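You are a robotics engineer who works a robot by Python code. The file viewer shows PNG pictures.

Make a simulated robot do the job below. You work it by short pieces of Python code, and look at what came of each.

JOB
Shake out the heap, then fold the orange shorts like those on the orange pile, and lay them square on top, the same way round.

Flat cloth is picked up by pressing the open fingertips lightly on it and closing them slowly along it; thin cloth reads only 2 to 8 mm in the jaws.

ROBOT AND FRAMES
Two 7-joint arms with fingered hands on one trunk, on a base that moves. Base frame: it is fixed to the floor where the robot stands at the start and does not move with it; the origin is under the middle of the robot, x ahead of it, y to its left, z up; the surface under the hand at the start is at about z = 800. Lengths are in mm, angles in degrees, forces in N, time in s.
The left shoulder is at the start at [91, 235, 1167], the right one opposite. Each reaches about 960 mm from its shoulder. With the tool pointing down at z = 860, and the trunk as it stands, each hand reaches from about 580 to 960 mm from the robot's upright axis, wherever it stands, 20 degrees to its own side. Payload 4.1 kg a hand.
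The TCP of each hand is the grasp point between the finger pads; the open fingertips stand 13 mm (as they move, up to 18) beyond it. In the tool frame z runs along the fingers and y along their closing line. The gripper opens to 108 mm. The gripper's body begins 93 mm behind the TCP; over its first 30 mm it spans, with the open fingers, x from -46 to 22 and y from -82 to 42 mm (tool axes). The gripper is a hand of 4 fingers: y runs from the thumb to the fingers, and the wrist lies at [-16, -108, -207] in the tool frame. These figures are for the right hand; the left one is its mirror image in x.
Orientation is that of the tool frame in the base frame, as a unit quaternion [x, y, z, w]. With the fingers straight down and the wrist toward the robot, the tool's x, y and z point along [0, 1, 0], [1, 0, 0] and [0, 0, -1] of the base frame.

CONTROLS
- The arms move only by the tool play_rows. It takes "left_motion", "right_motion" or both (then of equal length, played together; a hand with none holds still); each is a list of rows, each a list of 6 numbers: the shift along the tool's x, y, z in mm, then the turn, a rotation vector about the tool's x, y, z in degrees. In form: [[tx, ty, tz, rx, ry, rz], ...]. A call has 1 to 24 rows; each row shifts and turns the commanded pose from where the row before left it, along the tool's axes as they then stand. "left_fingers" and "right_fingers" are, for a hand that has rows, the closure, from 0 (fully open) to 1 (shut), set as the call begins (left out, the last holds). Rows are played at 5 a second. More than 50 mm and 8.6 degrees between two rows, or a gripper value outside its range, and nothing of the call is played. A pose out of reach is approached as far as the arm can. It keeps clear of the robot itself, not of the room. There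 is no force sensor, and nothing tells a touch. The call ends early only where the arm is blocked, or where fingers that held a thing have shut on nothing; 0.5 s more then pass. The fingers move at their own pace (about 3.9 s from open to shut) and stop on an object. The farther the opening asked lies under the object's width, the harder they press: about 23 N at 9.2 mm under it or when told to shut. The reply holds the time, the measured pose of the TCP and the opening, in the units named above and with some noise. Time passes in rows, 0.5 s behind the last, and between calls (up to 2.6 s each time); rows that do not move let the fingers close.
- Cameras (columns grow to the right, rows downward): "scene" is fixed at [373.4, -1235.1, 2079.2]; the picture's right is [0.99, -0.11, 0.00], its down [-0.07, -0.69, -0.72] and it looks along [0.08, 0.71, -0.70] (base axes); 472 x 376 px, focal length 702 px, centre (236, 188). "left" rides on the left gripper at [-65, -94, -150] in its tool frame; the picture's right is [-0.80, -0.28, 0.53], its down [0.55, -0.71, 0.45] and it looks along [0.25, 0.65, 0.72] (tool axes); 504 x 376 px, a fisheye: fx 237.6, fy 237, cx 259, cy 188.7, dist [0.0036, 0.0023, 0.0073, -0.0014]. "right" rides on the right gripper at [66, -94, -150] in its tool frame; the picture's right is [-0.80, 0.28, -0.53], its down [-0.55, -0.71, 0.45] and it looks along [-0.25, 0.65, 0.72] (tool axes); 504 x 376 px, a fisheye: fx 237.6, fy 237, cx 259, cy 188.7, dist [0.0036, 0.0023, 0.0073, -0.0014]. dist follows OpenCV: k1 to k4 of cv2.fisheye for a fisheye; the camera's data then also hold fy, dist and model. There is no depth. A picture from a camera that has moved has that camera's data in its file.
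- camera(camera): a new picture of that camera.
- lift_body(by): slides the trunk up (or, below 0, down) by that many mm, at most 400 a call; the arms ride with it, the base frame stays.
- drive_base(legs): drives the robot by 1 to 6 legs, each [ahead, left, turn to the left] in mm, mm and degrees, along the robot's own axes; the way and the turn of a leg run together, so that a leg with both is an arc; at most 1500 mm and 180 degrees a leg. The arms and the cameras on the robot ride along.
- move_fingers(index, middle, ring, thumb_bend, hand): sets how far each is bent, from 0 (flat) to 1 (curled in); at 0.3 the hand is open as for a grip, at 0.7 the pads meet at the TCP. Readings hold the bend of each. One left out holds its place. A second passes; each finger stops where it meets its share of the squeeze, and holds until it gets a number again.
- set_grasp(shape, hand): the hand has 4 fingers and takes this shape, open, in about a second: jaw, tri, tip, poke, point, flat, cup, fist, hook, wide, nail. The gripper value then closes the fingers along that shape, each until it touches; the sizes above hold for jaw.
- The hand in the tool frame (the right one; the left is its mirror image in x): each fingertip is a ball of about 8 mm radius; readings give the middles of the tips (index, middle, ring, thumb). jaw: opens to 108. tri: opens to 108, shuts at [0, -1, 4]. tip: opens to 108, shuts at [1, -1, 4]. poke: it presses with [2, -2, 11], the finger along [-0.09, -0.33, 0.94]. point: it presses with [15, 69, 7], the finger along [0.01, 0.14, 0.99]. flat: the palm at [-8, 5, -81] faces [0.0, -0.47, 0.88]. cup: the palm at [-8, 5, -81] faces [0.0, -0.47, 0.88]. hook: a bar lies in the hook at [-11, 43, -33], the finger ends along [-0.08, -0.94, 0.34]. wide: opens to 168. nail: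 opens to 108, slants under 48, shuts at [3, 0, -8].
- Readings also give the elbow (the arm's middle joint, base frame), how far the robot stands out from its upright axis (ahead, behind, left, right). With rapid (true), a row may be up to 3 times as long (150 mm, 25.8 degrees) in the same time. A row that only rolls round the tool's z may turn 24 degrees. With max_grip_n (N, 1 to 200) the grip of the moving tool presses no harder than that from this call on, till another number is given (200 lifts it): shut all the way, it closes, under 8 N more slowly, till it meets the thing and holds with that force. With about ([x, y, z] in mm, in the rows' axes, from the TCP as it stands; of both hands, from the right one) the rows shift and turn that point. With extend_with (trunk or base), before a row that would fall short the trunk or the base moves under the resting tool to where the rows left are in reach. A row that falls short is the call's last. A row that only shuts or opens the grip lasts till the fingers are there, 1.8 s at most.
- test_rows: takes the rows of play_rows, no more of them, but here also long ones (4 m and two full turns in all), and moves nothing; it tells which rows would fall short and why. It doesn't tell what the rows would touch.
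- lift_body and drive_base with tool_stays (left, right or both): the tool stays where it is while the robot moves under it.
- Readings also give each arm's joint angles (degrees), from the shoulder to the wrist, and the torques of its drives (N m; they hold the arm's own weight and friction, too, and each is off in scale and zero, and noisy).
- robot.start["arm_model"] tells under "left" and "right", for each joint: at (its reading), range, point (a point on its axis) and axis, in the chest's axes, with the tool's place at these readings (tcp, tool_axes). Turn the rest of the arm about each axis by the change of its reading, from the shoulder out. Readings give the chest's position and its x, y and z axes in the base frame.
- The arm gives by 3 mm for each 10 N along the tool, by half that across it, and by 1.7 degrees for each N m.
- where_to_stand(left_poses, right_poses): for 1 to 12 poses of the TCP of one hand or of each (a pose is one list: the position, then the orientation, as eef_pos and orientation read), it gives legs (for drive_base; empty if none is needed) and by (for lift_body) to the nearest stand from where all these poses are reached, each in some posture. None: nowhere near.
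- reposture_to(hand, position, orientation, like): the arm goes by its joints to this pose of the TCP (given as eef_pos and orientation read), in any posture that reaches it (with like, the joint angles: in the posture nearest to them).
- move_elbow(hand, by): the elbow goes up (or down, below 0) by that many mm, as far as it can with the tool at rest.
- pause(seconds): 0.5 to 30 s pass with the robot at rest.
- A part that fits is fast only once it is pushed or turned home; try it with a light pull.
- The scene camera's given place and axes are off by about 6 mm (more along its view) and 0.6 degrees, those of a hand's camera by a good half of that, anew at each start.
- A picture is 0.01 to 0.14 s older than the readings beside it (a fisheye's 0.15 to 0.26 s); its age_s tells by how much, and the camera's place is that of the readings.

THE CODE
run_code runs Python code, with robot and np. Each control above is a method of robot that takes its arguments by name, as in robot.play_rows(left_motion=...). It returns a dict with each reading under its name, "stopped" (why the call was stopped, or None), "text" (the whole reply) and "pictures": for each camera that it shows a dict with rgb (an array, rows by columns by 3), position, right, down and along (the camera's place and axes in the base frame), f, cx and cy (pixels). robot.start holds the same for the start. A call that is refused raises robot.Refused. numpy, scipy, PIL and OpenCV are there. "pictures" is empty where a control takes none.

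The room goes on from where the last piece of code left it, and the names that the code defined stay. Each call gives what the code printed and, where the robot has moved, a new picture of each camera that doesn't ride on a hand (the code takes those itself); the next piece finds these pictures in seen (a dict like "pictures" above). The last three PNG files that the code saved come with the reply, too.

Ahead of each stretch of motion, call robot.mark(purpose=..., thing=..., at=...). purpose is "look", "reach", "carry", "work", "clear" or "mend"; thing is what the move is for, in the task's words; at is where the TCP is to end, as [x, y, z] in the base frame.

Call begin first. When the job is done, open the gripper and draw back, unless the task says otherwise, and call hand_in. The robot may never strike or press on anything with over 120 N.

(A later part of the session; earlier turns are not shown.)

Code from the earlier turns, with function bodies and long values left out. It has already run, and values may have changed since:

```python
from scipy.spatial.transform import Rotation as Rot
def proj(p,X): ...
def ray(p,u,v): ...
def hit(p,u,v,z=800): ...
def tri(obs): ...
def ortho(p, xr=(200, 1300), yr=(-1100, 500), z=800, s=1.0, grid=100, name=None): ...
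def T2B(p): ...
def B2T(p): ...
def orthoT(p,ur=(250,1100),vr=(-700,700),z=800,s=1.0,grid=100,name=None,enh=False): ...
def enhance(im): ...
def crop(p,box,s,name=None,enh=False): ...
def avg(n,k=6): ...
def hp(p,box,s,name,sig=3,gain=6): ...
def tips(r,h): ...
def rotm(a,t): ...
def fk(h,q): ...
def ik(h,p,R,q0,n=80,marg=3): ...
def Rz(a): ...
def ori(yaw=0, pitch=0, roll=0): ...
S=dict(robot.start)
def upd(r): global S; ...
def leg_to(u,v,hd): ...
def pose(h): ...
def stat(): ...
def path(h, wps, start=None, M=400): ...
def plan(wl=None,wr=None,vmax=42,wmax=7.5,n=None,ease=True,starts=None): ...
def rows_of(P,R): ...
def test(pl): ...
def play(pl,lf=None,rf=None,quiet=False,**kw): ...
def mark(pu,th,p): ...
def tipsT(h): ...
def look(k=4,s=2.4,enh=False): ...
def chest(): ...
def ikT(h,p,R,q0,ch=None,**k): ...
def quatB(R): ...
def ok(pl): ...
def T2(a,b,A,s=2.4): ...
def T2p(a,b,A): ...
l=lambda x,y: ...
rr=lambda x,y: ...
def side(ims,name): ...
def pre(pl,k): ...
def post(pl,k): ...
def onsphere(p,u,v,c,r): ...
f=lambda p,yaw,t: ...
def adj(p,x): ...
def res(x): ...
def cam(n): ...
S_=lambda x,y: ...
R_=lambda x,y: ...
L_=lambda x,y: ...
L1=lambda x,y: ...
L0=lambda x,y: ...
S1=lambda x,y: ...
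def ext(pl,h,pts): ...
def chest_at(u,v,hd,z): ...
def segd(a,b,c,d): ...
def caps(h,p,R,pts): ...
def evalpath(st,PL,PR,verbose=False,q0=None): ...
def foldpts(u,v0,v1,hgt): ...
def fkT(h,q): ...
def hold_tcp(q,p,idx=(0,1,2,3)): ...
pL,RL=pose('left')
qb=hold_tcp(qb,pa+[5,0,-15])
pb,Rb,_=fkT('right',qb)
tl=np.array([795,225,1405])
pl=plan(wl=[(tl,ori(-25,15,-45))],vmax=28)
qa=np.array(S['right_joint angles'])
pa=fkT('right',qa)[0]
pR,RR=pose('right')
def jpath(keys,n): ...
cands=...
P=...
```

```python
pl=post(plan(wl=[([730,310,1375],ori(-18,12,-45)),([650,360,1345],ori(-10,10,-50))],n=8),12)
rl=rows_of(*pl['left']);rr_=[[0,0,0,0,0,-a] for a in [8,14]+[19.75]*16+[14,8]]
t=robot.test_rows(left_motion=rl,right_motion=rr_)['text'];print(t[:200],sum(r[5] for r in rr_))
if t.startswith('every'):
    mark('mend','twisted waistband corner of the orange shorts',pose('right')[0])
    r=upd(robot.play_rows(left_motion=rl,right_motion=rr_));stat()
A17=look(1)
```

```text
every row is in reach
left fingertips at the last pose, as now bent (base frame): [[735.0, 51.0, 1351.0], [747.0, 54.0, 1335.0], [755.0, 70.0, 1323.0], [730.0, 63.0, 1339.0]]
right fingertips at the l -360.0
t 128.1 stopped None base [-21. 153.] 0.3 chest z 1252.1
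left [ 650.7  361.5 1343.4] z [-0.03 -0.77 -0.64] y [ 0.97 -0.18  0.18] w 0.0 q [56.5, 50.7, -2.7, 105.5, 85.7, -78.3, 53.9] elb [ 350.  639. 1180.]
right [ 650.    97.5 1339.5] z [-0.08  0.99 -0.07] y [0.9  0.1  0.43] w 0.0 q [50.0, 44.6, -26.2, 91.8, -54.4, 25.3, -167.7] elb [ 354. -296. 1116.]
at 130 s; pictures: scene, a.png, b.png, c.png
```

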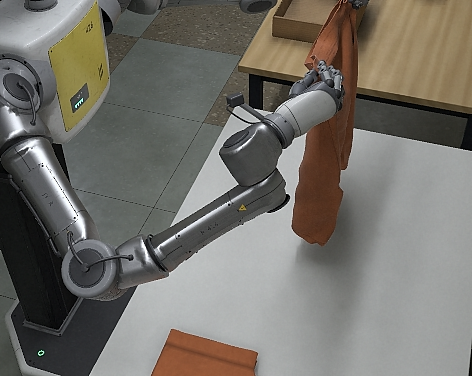

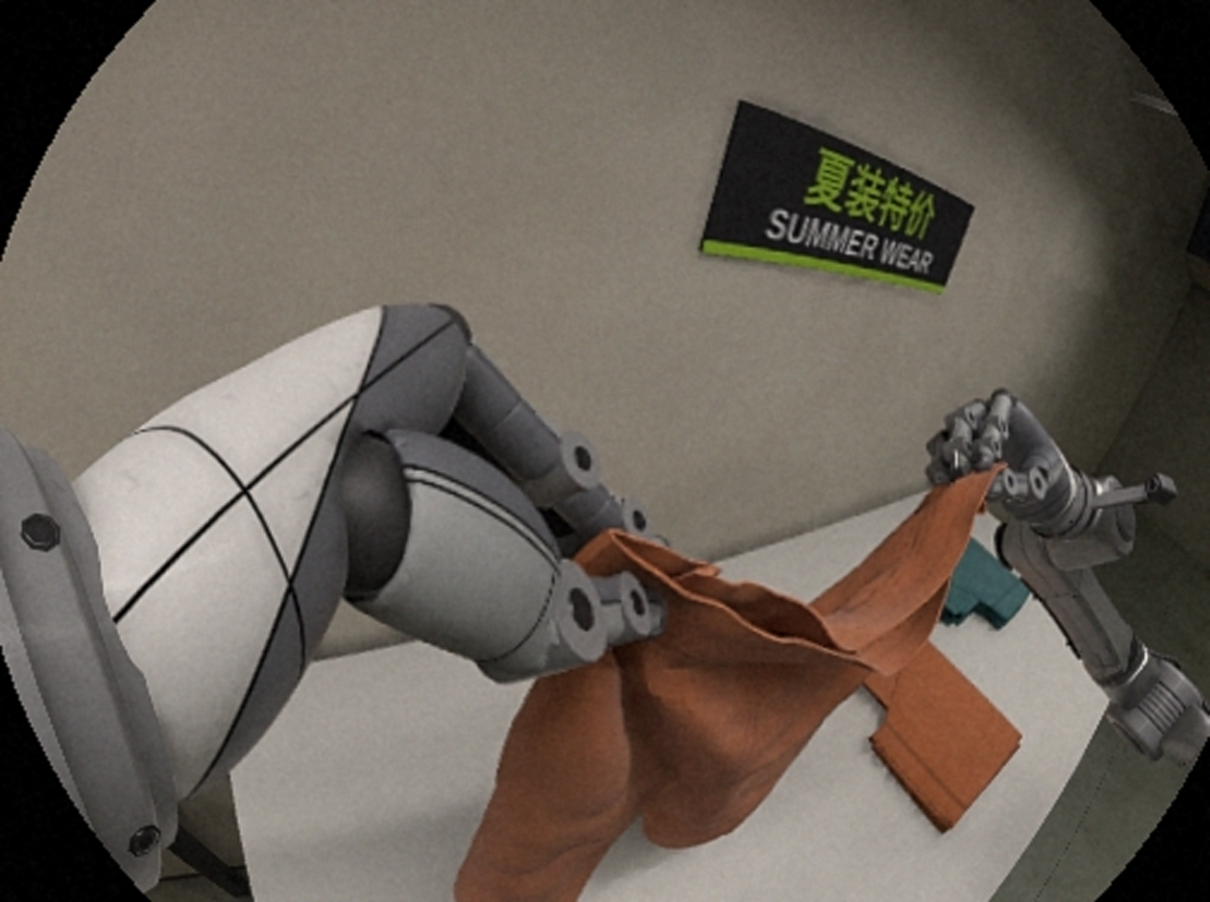

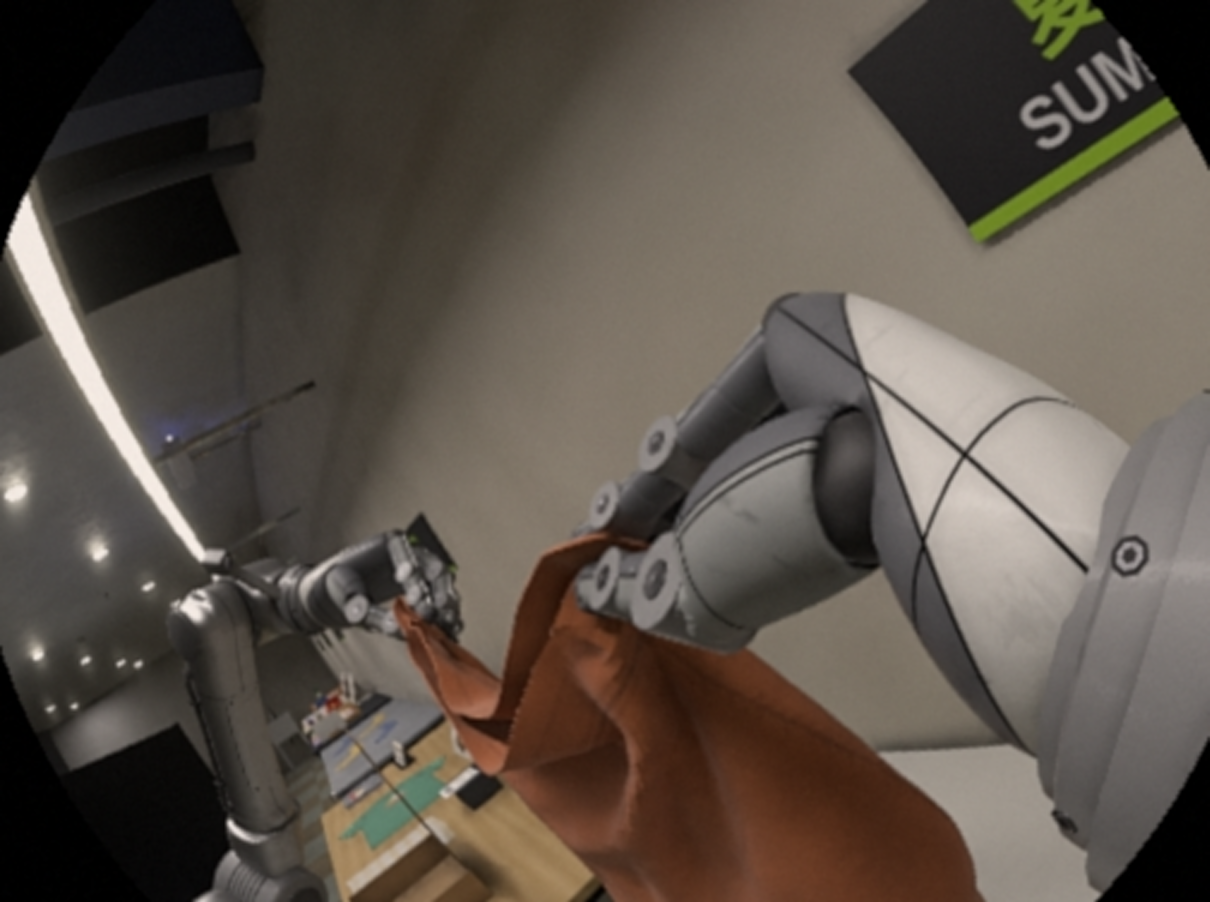

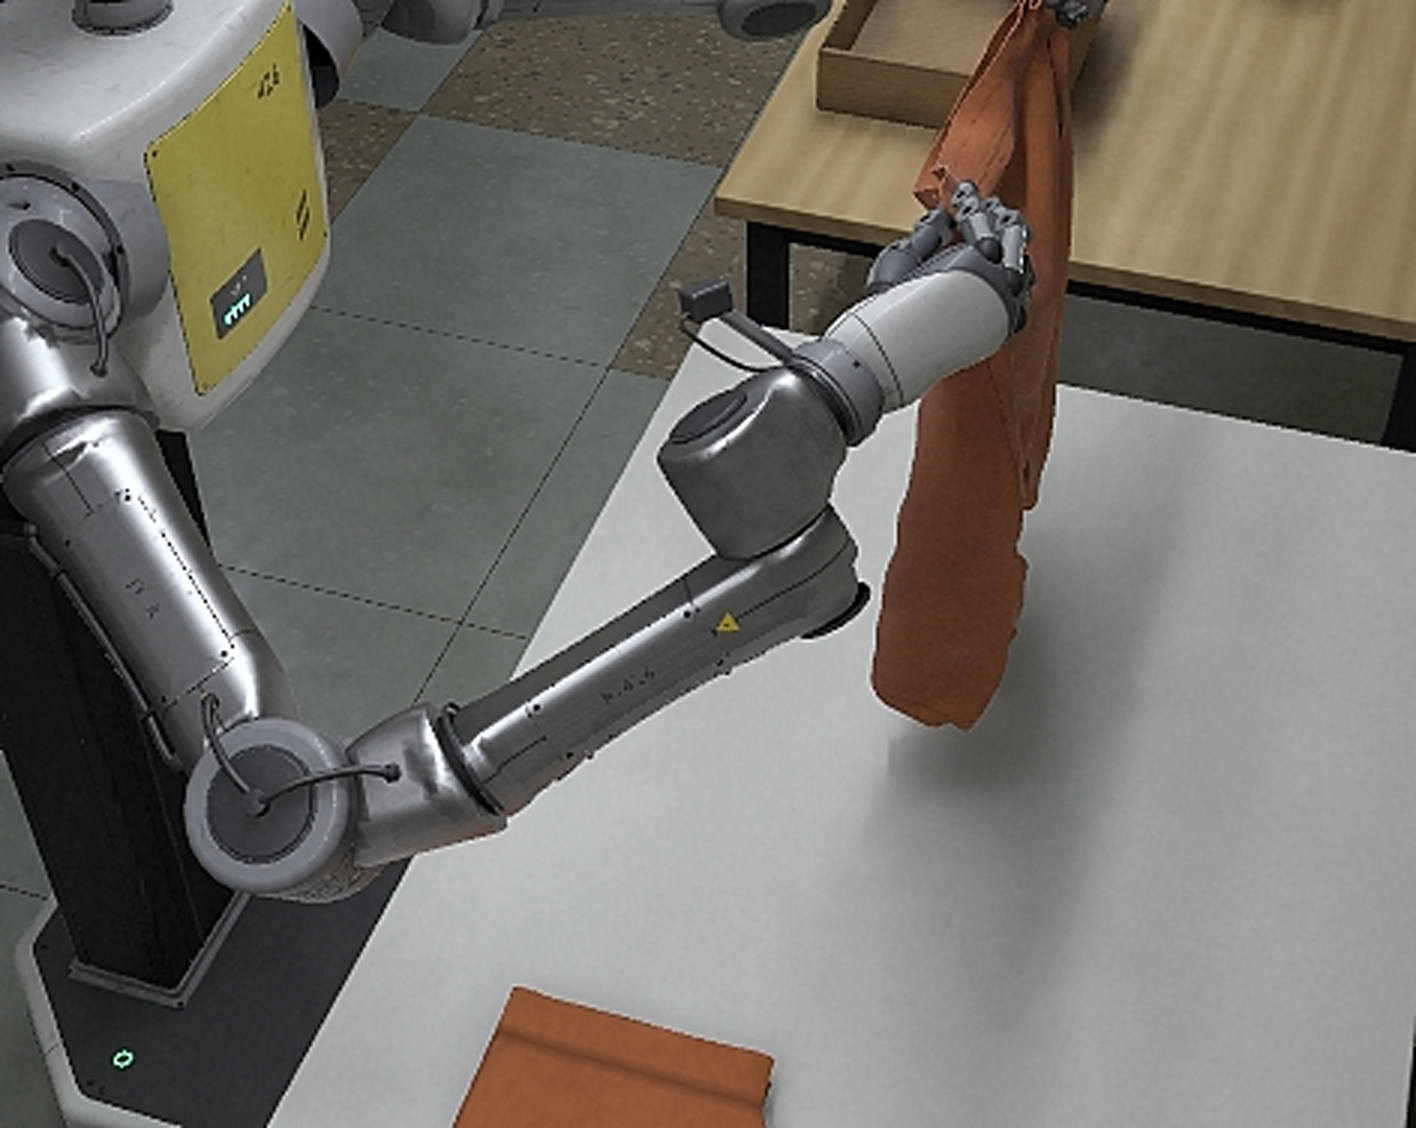

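```python
pl=plan(wl=[([660,353,1350],ori(0,10,-52))],wr=[([660,47,1350],ori(-5,10,55))],vmax=20,wmax=6)
if ok(pl):
    mark('work','the heap (shake it out)',[660,353,1350]);play(pl)
print(S['left_joint torques'],S['right_joint torques'])
A18=look(1)
```

```text
t 132.9 stopped None base [-21. 153.] 0.3 chest z 1251.7
left [ 659.9  352.7 1350.4] z [ 0.11 -0.79 -0.61] y [0.98 0.   0.18] w 0.0 q [55.7, 50.5, -5.0, 111.1, 74.3, -75.7, 66.9] elb [ 348.  637. 1175.]
right [ 660.1   46.8 1350.1] z [ 0.17  0.81 -0.56] y [ 0.98 -0.09  0.18] w 0.0 q [81.3, 72.2, -53.8, 96.6, -87.7, 38.3, -111.2] elb [ 316. -369. 1341.]
[22.07, 10.49, 6.99, 0.03, -0.89, 1.42, -0.16] [25.87, 8.62, 11.05, -2.0, 0.74, -0.99, -0.07]
at 134 s; pictures: scene, a.png, b.png, c.png
```

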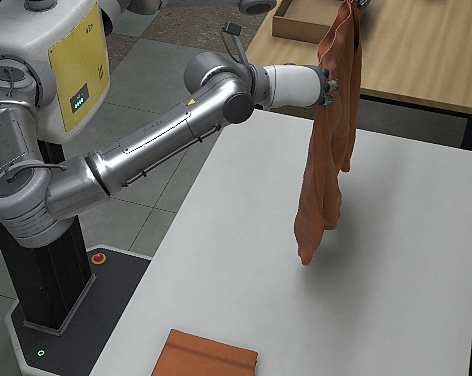

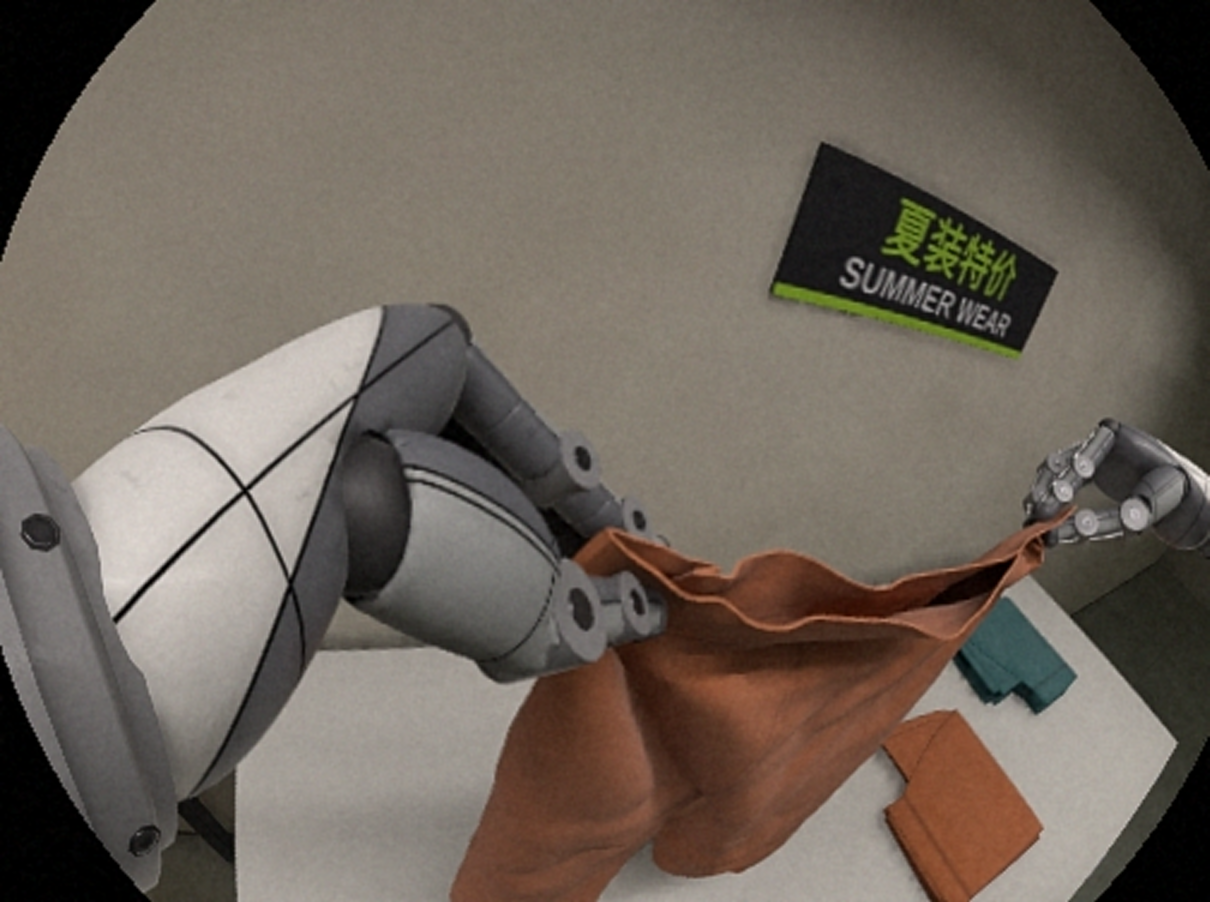

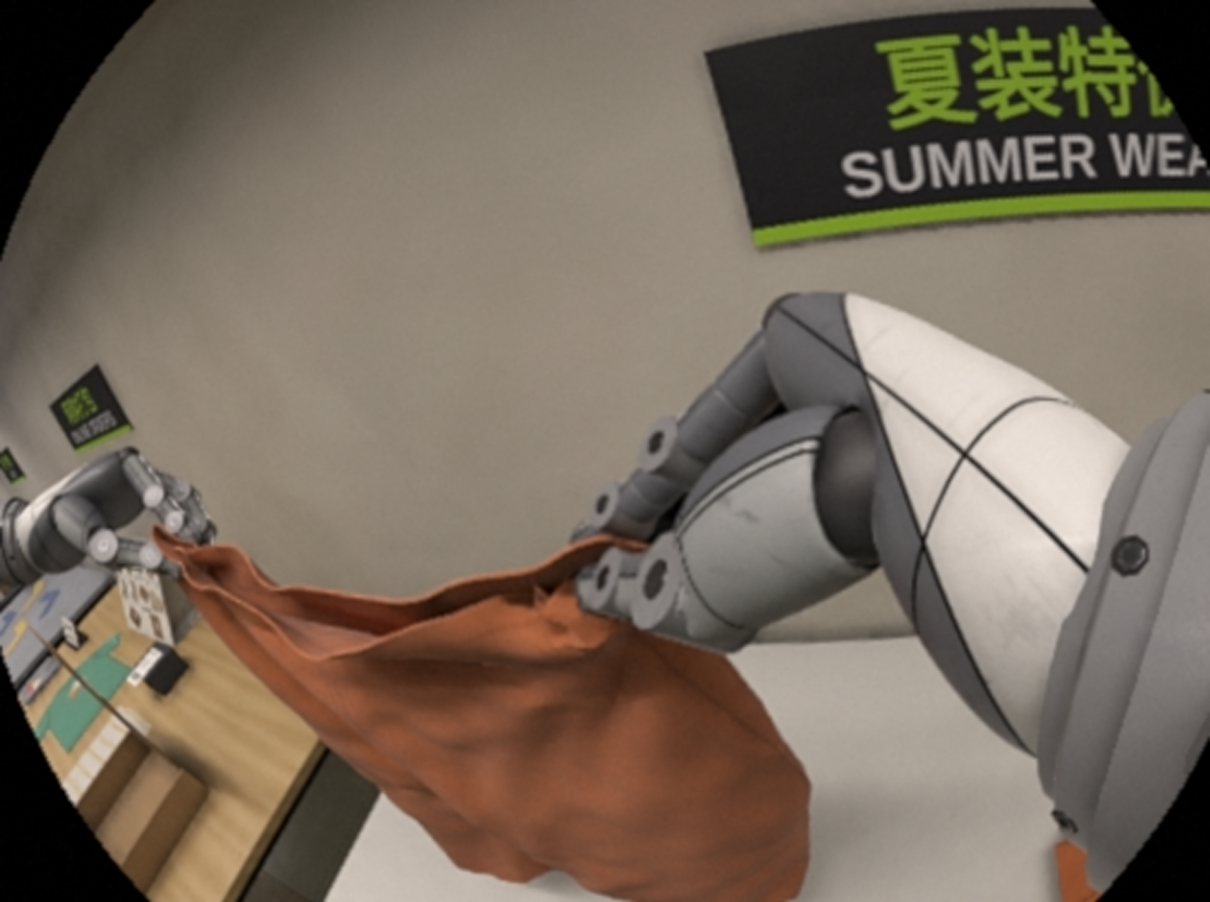

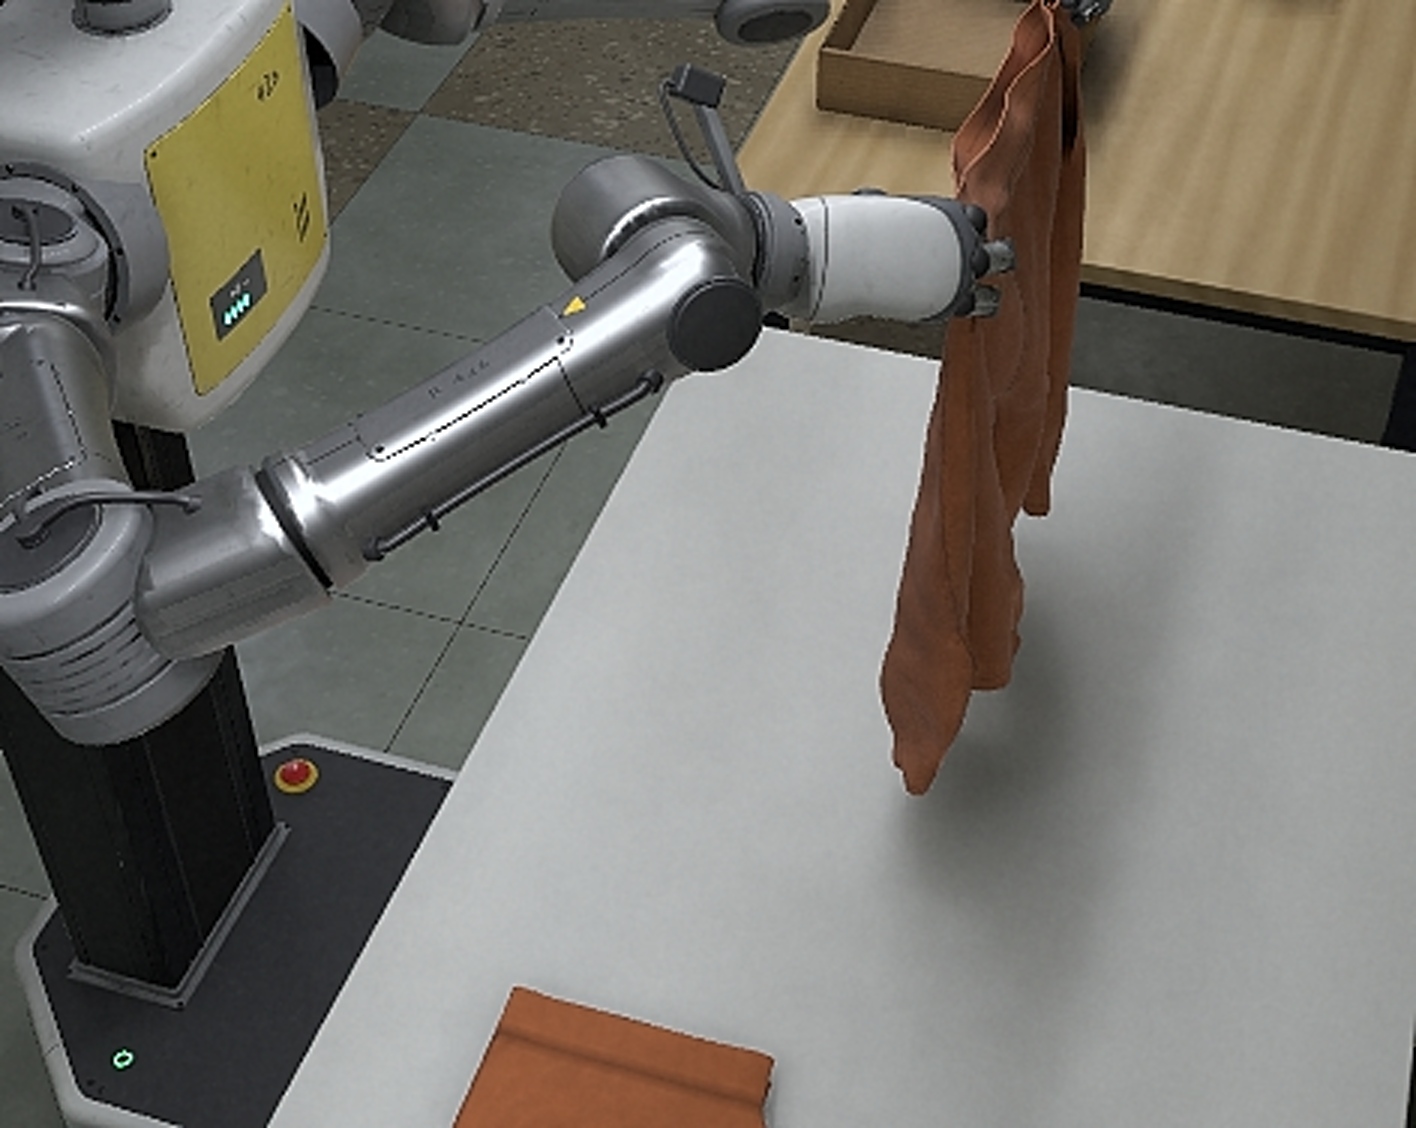

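```python
def line(h,pts):
    p,R=pose(h);P=np.vstack([p]+[p+np.array(d,float) for d in pts]);return P,Rot.from_matrix([R]*len(P))
seq=[[0,5,0],[0,10,0]]+[[35,10,120],[35,10,120],[0,10,0],[0,10,0]]*3
pl={'left':line('left',seq),'right':line('right',[[a,-b,c] for a,b,c in seq])}
if ok(pl):
    mark('work','the heap (shake it out)',[660,363,1350]);play(pl,rapid=True)
print(S['left_joint torques'],S['right_joint torques'])
A19=look(1)
```

```text
t 138.0 stopped None base [-21. 153.] 0.3 chest z 1252.2
left [ 660.2  360.8 1350.7] z [ 0.11 -0.79 -0.6 ] y [0.98 0.   0.18] w 0.0 q [55.2, 52.0, -5.0, 110.8, 75.6, -74.6, 66.2] elb [ 342.  645. 1178.]
right [ 660.2   37.5 1350.1] z [ 0.17  0.81 -0.56] y [ 0.98 -0.09  0.18] w 0.0 q [80.7, 73.3, -53.8, 96.6, -86.1, 37.6, -113.0] elb [ 310. -374. 1341.]
[21.92, 13.1, 6.95, -1.2, -1.4, 0.99, -0.18] [24.54, 10.35, 11.33, -3.07, 0.65, -0.83, -0.1]
at 139 s; pictures: scene, a.png, b.png, c.png
```

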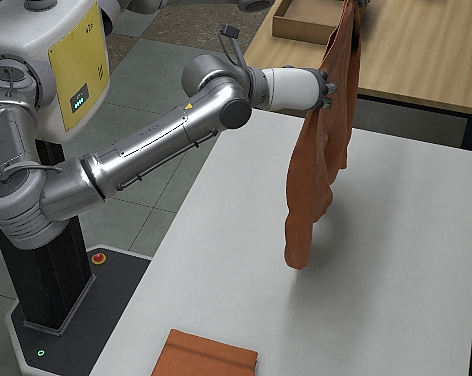

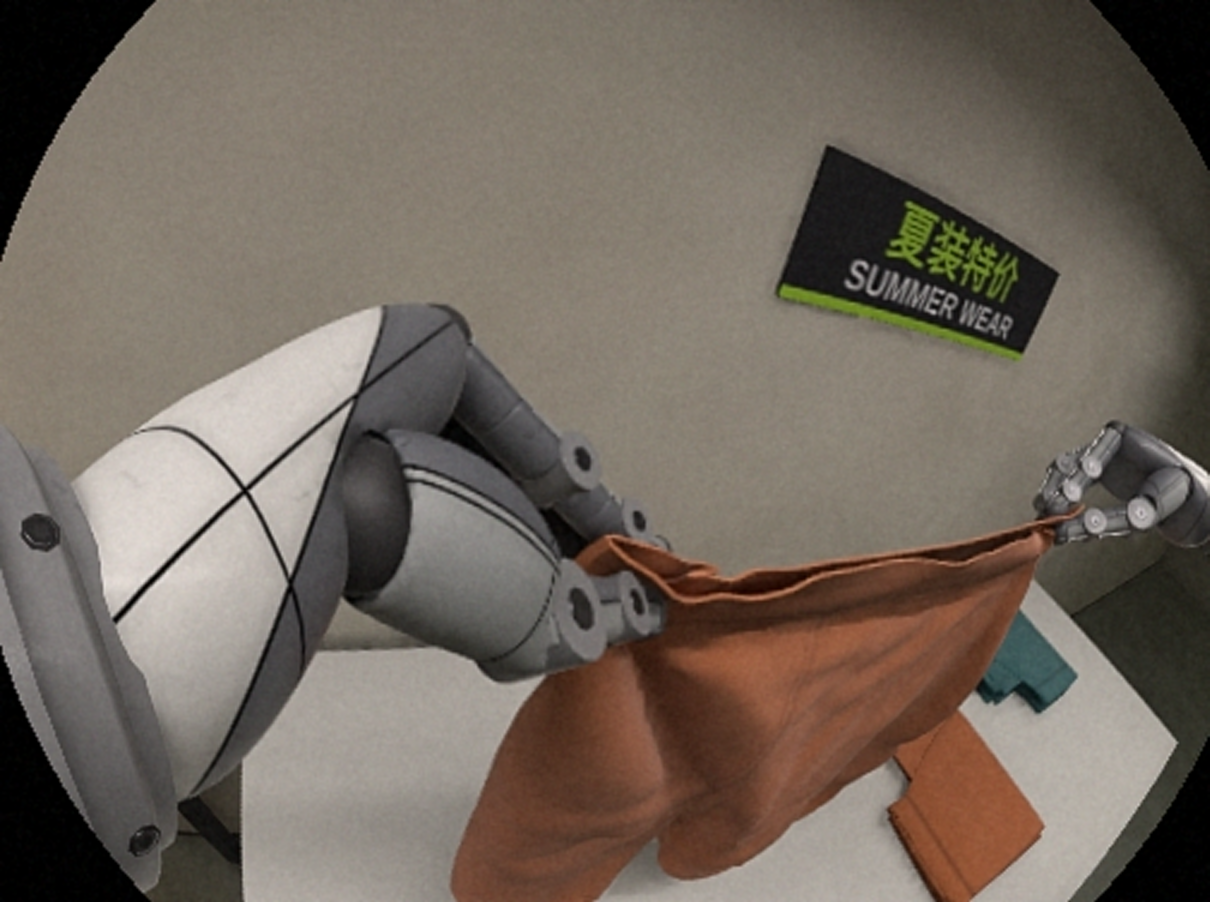

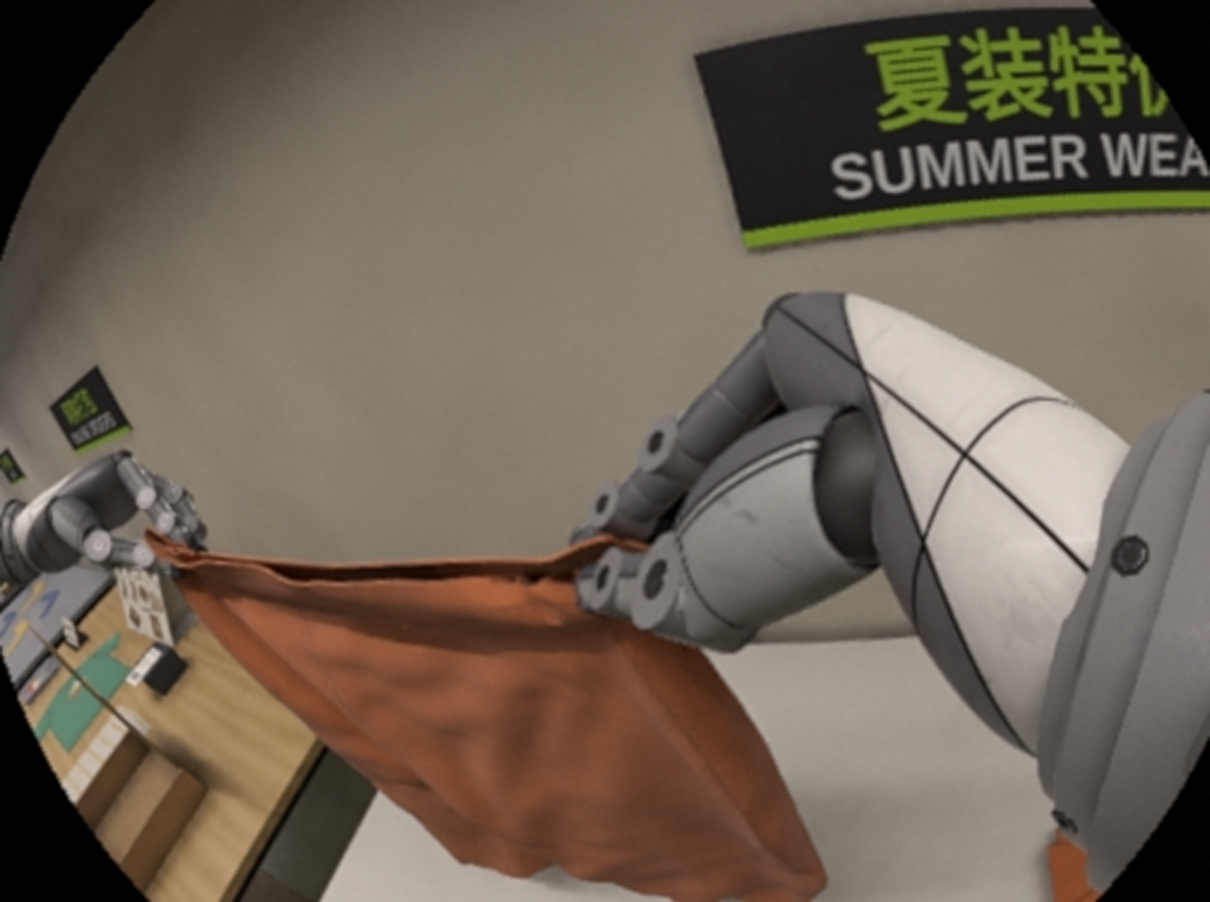

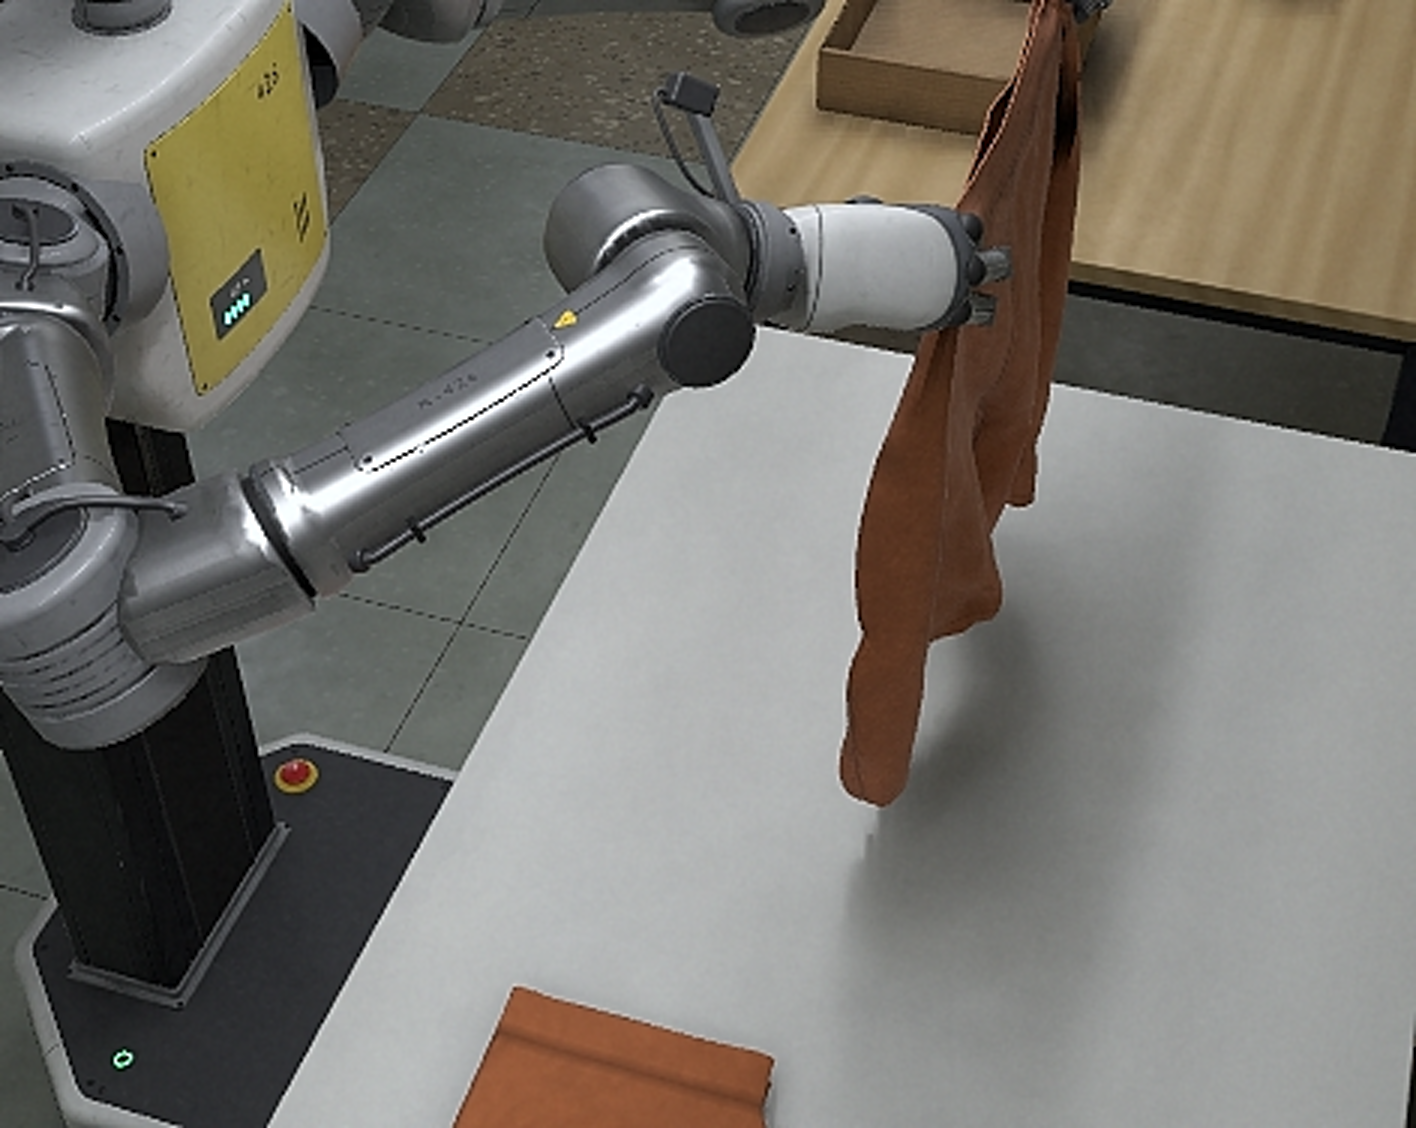

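```python
vc=200
def sym(u,z,hw,yaw,pitch,roll):
    return ([u,vc+hw,z],ori(-yaw,pitch,-roll)),([u,vc-hw,z],ori(yaw,pitch,roll))
for endo in((60,0,10),(45,5,20),(30,10,30)):
    W=[sym(885,1300,161,-10,12,55),sym(845,1215,161,-8,14,53),sym(680,1010,159,5,15,45),sym(510,885,156,(endo[0]+10)/2,10,(endo[2]+40)/2),sym(385,836,153,*endo)]
    pl=plan(wl=[w[0] for w in W],wr=[w[1] for w in W],vmax=43)
    print(endo,len(pl['left'][0])-1,ok(pl))
    q=np.array(S['right_joint angles'])
    for P_,R_ in list(zip(pl['right'][0],pl['right'][1].as_matrix())):
        q,e,pts=ikT('right',P_,R_,q)
    ax=pts[4]-pts[3];_,_,pp,axs=fk('right',q);a5=B2T(chest()[1]@axs[4]);endf=pts[4]+a5*((pts[5]-pts[4])@a5)
    print(q.round(),round(e,1),pts[3].round(),endf.round(),pts[5].round())
```

```text
(60, 0, 10) 36 True
[  77.   58. -110.  118. -131.   17. -137.] 0.1 [ 375. -320. 1261.] [ 438.  -67. 1055.] [ 376.  -73. 1037.]
(45, 5, 20) 34 True
[  58.   65.  -92.  119. -131.   16. -134.] 0.1 [ 310. -376. 1198.] [ 421. -113. 1029.] [ 358. -102. 1015.]
(30, 10, 30) 34 True
[  30.   66.  -66.  119. -132.   16. -135.] 0.1 [ 216. -409. 1118.] [ 384. -151.  993.] [ 326. -123.  986.]
at 144 s; pictures: scene
```

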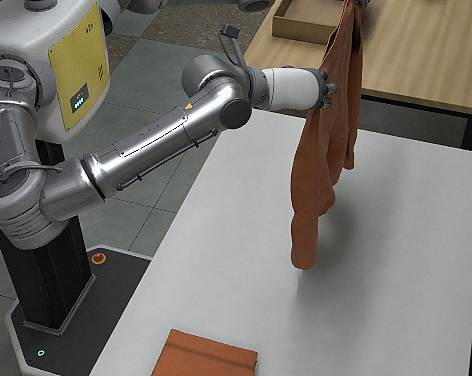

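```python
def ok(pl):
    rows={}
    for h,(P,R) in pl.items():
        N=len(P)-1;idx=np.unique(np.linspace(0,N,min(N,24)+1).round().astype(int));rows[h+'_motion']=rows_of(P[idx],R[idx])
    t=robot.test_rows(**rows)['text'];g=t.startswith('every row')
    if not g:print('TEST:',t.split('\nleft fingertips')[0].split('\nright fingertips')[0][:600])
    return g
def cat(a,b):return {h:(np.vstack([a[h][0],b[h][0][1:]]),Rot.concatenate([a[h][1],b[h][1][1:]])) for h in a}
def endof(pl):return {h:(P[-1],R[-1].as_matrix()) for h,(P,R) in pl.items()}
w0=sym(890,1292,162,-10,12,55)
p1=plan(wl=[w0[0]],wr=[w0[1]],vmax=36)
W=[sym(800,1200,162,-5,13,52),sym(660,1052,160,8,13,43),sym(510,905,157,30,8,28),sym(378,836,154,50,3,16)]
p2=plan(wl=[w[0] for w in W],wr=[w[1] for w in W],vmax=38,starts=endof(p1))
print(len(p1['left'][0])-1,len(p2['left'][0])-1)
if ok(cat(p1,p2)):
    mark('work','the heap (lay the shorts out flat)',[378,354,836]);play(p1,quiet=True);play(p2)
A20=look(2)
orthoT(A20['scene'],ur=(300,950),vr=(-200,620),z=808,s=1.6,grid=50,enh=True,name='c.png')
```

```text
8 20
t 152.6 stopped None base [-21. 153.] 0.3 chest z 1251.7
left [376.6 353.3 837.3] z [-0.18 -0.22 -0.96] y [ 0.64 -0.76  0.06] w 0.0 q [1.0, 55.3, -29.6, 135.0, 60.9, -56.2, 3.3] elb [  80.  699. 1022.]
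right [377.1  44.9 837.2] z [-0.18  0.22 -0.96] y [0.64 0.76 0.05] w 0.0 q [40.3, 64.3, -70.8, 118.6, -115.4, 29.9, -162.6] elb [ 258. -392. 1135.]
at 153 s; pictures: scene, a.png, b.png, c.png
```

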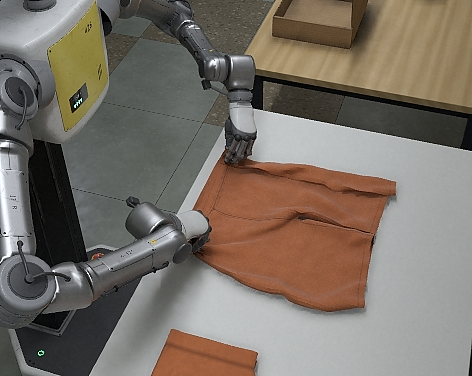

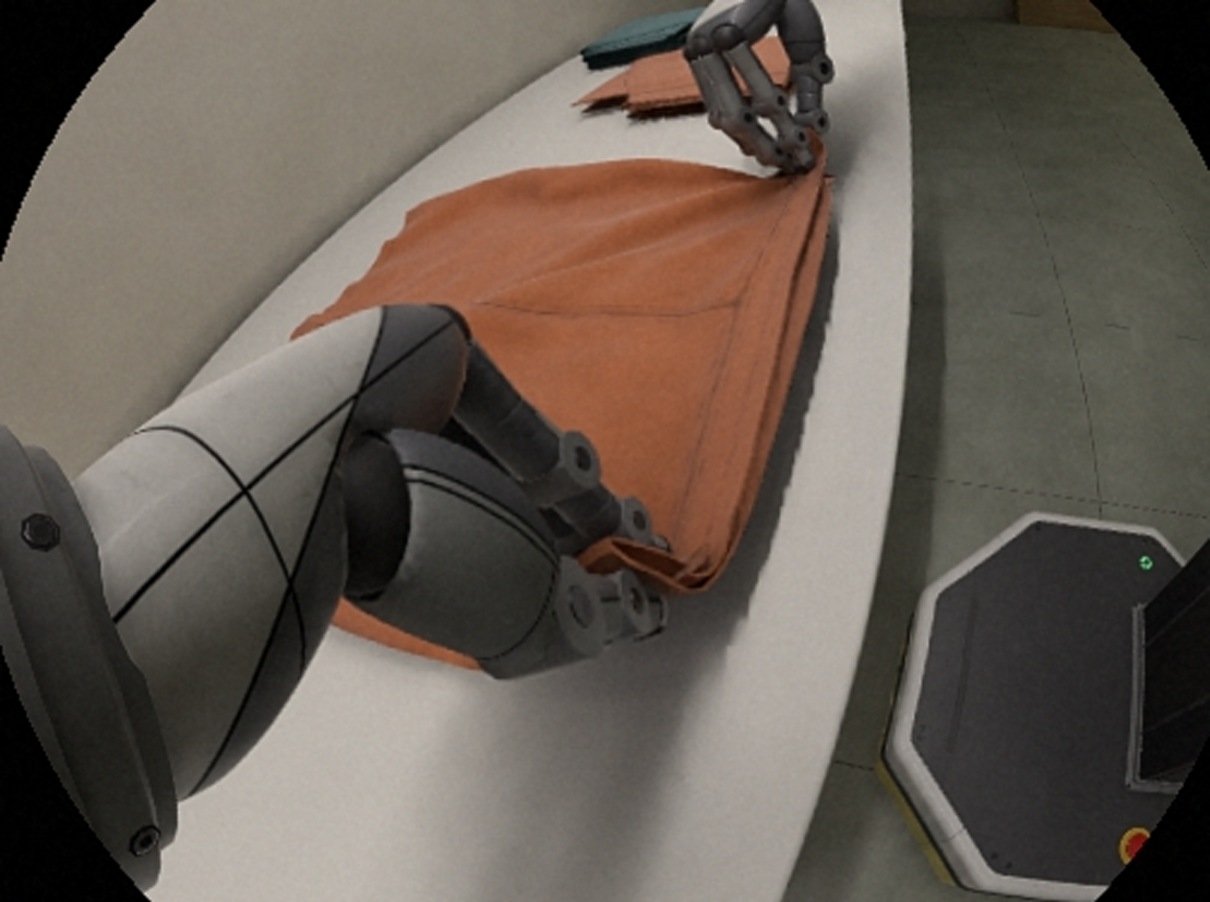

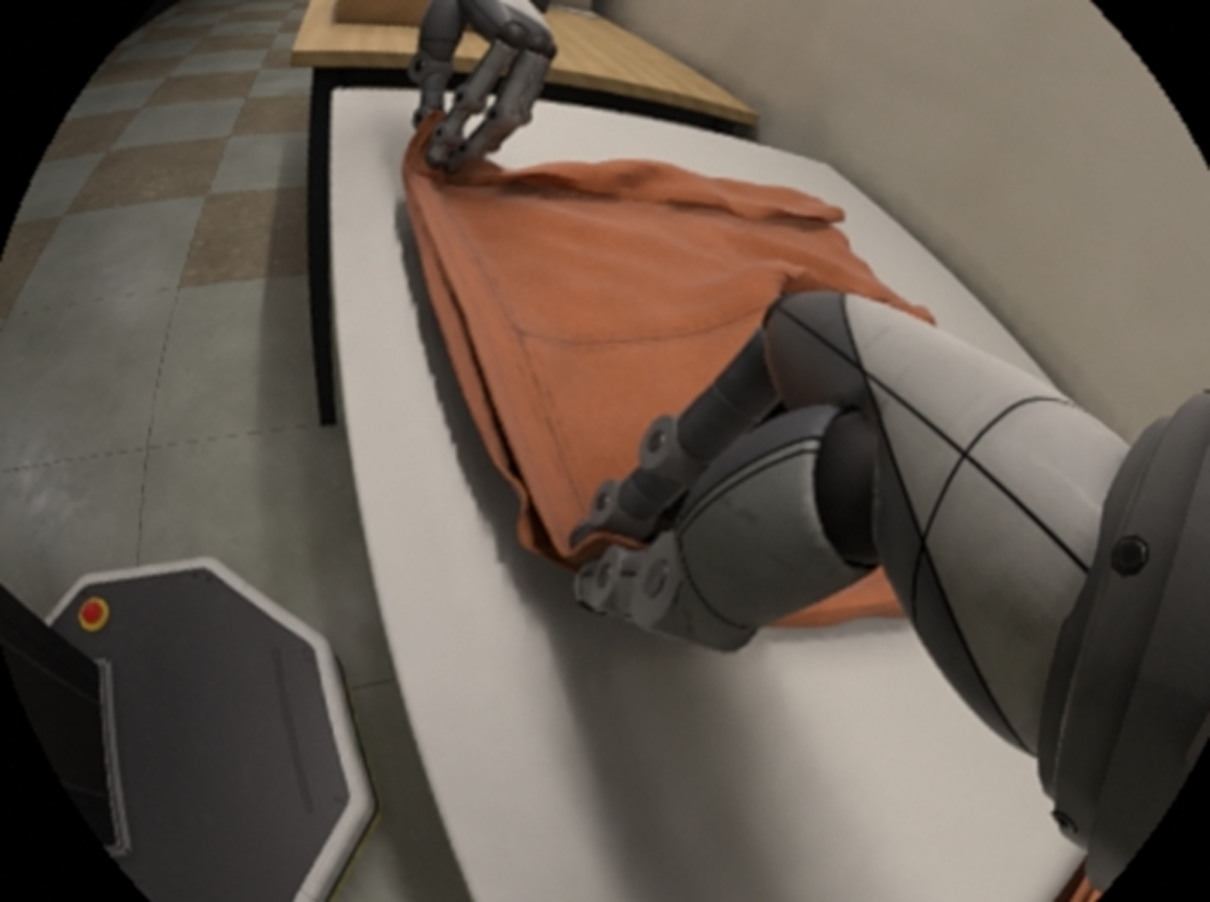

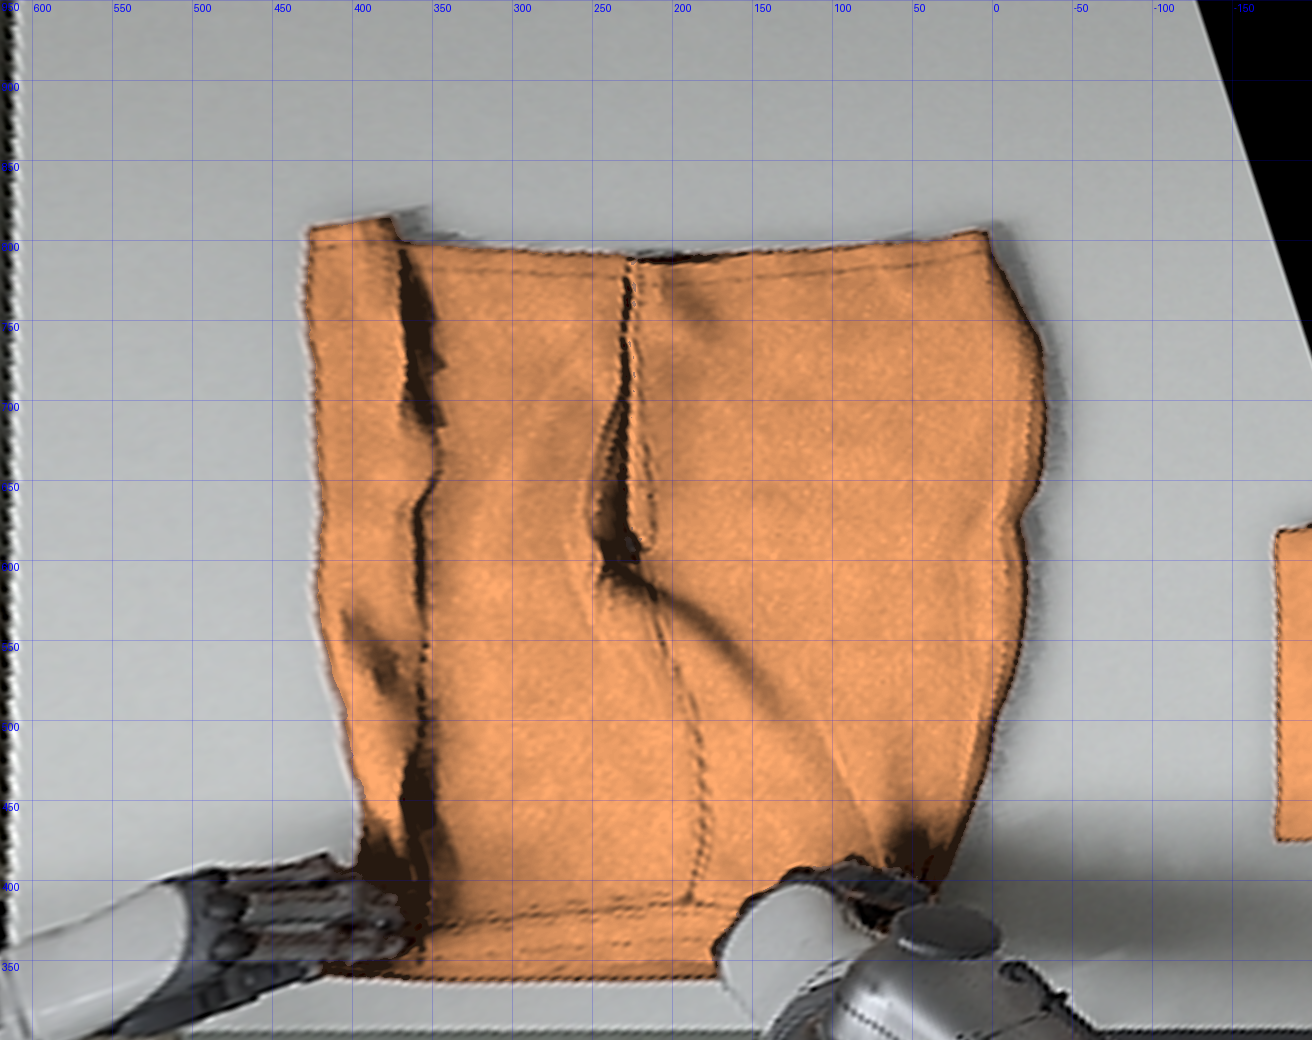

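```python
pL,RL=pose('left');pR,RR=pose('right')
pl=plan(wl=[(pL+[0,15,55],RL),([540,400,960],ori(-25,5,-8)),([720,430,950],ori(-15,0,0))],wr=[(pR+[0,-15,55],RR),([540,0,960],ori(20,5,8)),([720,-20,950],ori(-5,0,0))],vmax=40)
pl=pre(pl,4)
if ok(pl):
    mark('reach','hem corners of the orange shorts (to spread the legs)',[720,430,950]);play(pl,lf=0.42,rf=0.42)
A21=look(4)
orthoT(A21['scene'],ur=(300,950),vr=(-200,620),z=808,s=1.6,grid=50,enh=True,name='c.png')
```

```text
t 157.9 stopped None base [-21. 153.] 0.3 chest z 1252.5
left [720.2 430.8 948.5] z [ 0.  0. -1.] y [ 0.96 -0.27 -0.  ] w 61.8 q [41.9, 44.0, -33.7, 95.5, 44.0, -71.1, 26.1] elb [ 315.  615. 1073.]
right [721.1 -20.  948.7] z [ 0.   -0.01 -1.  ] y [ 1.   -0.08  0.  ] w 62.4 q [64.6, 47.2, -58.4, 82.7, -132.8, 69.1, -124.5] elb [ 391. -280. 1187.]
at 158 s; pictures: scene, a.png, b.png, c.png
```

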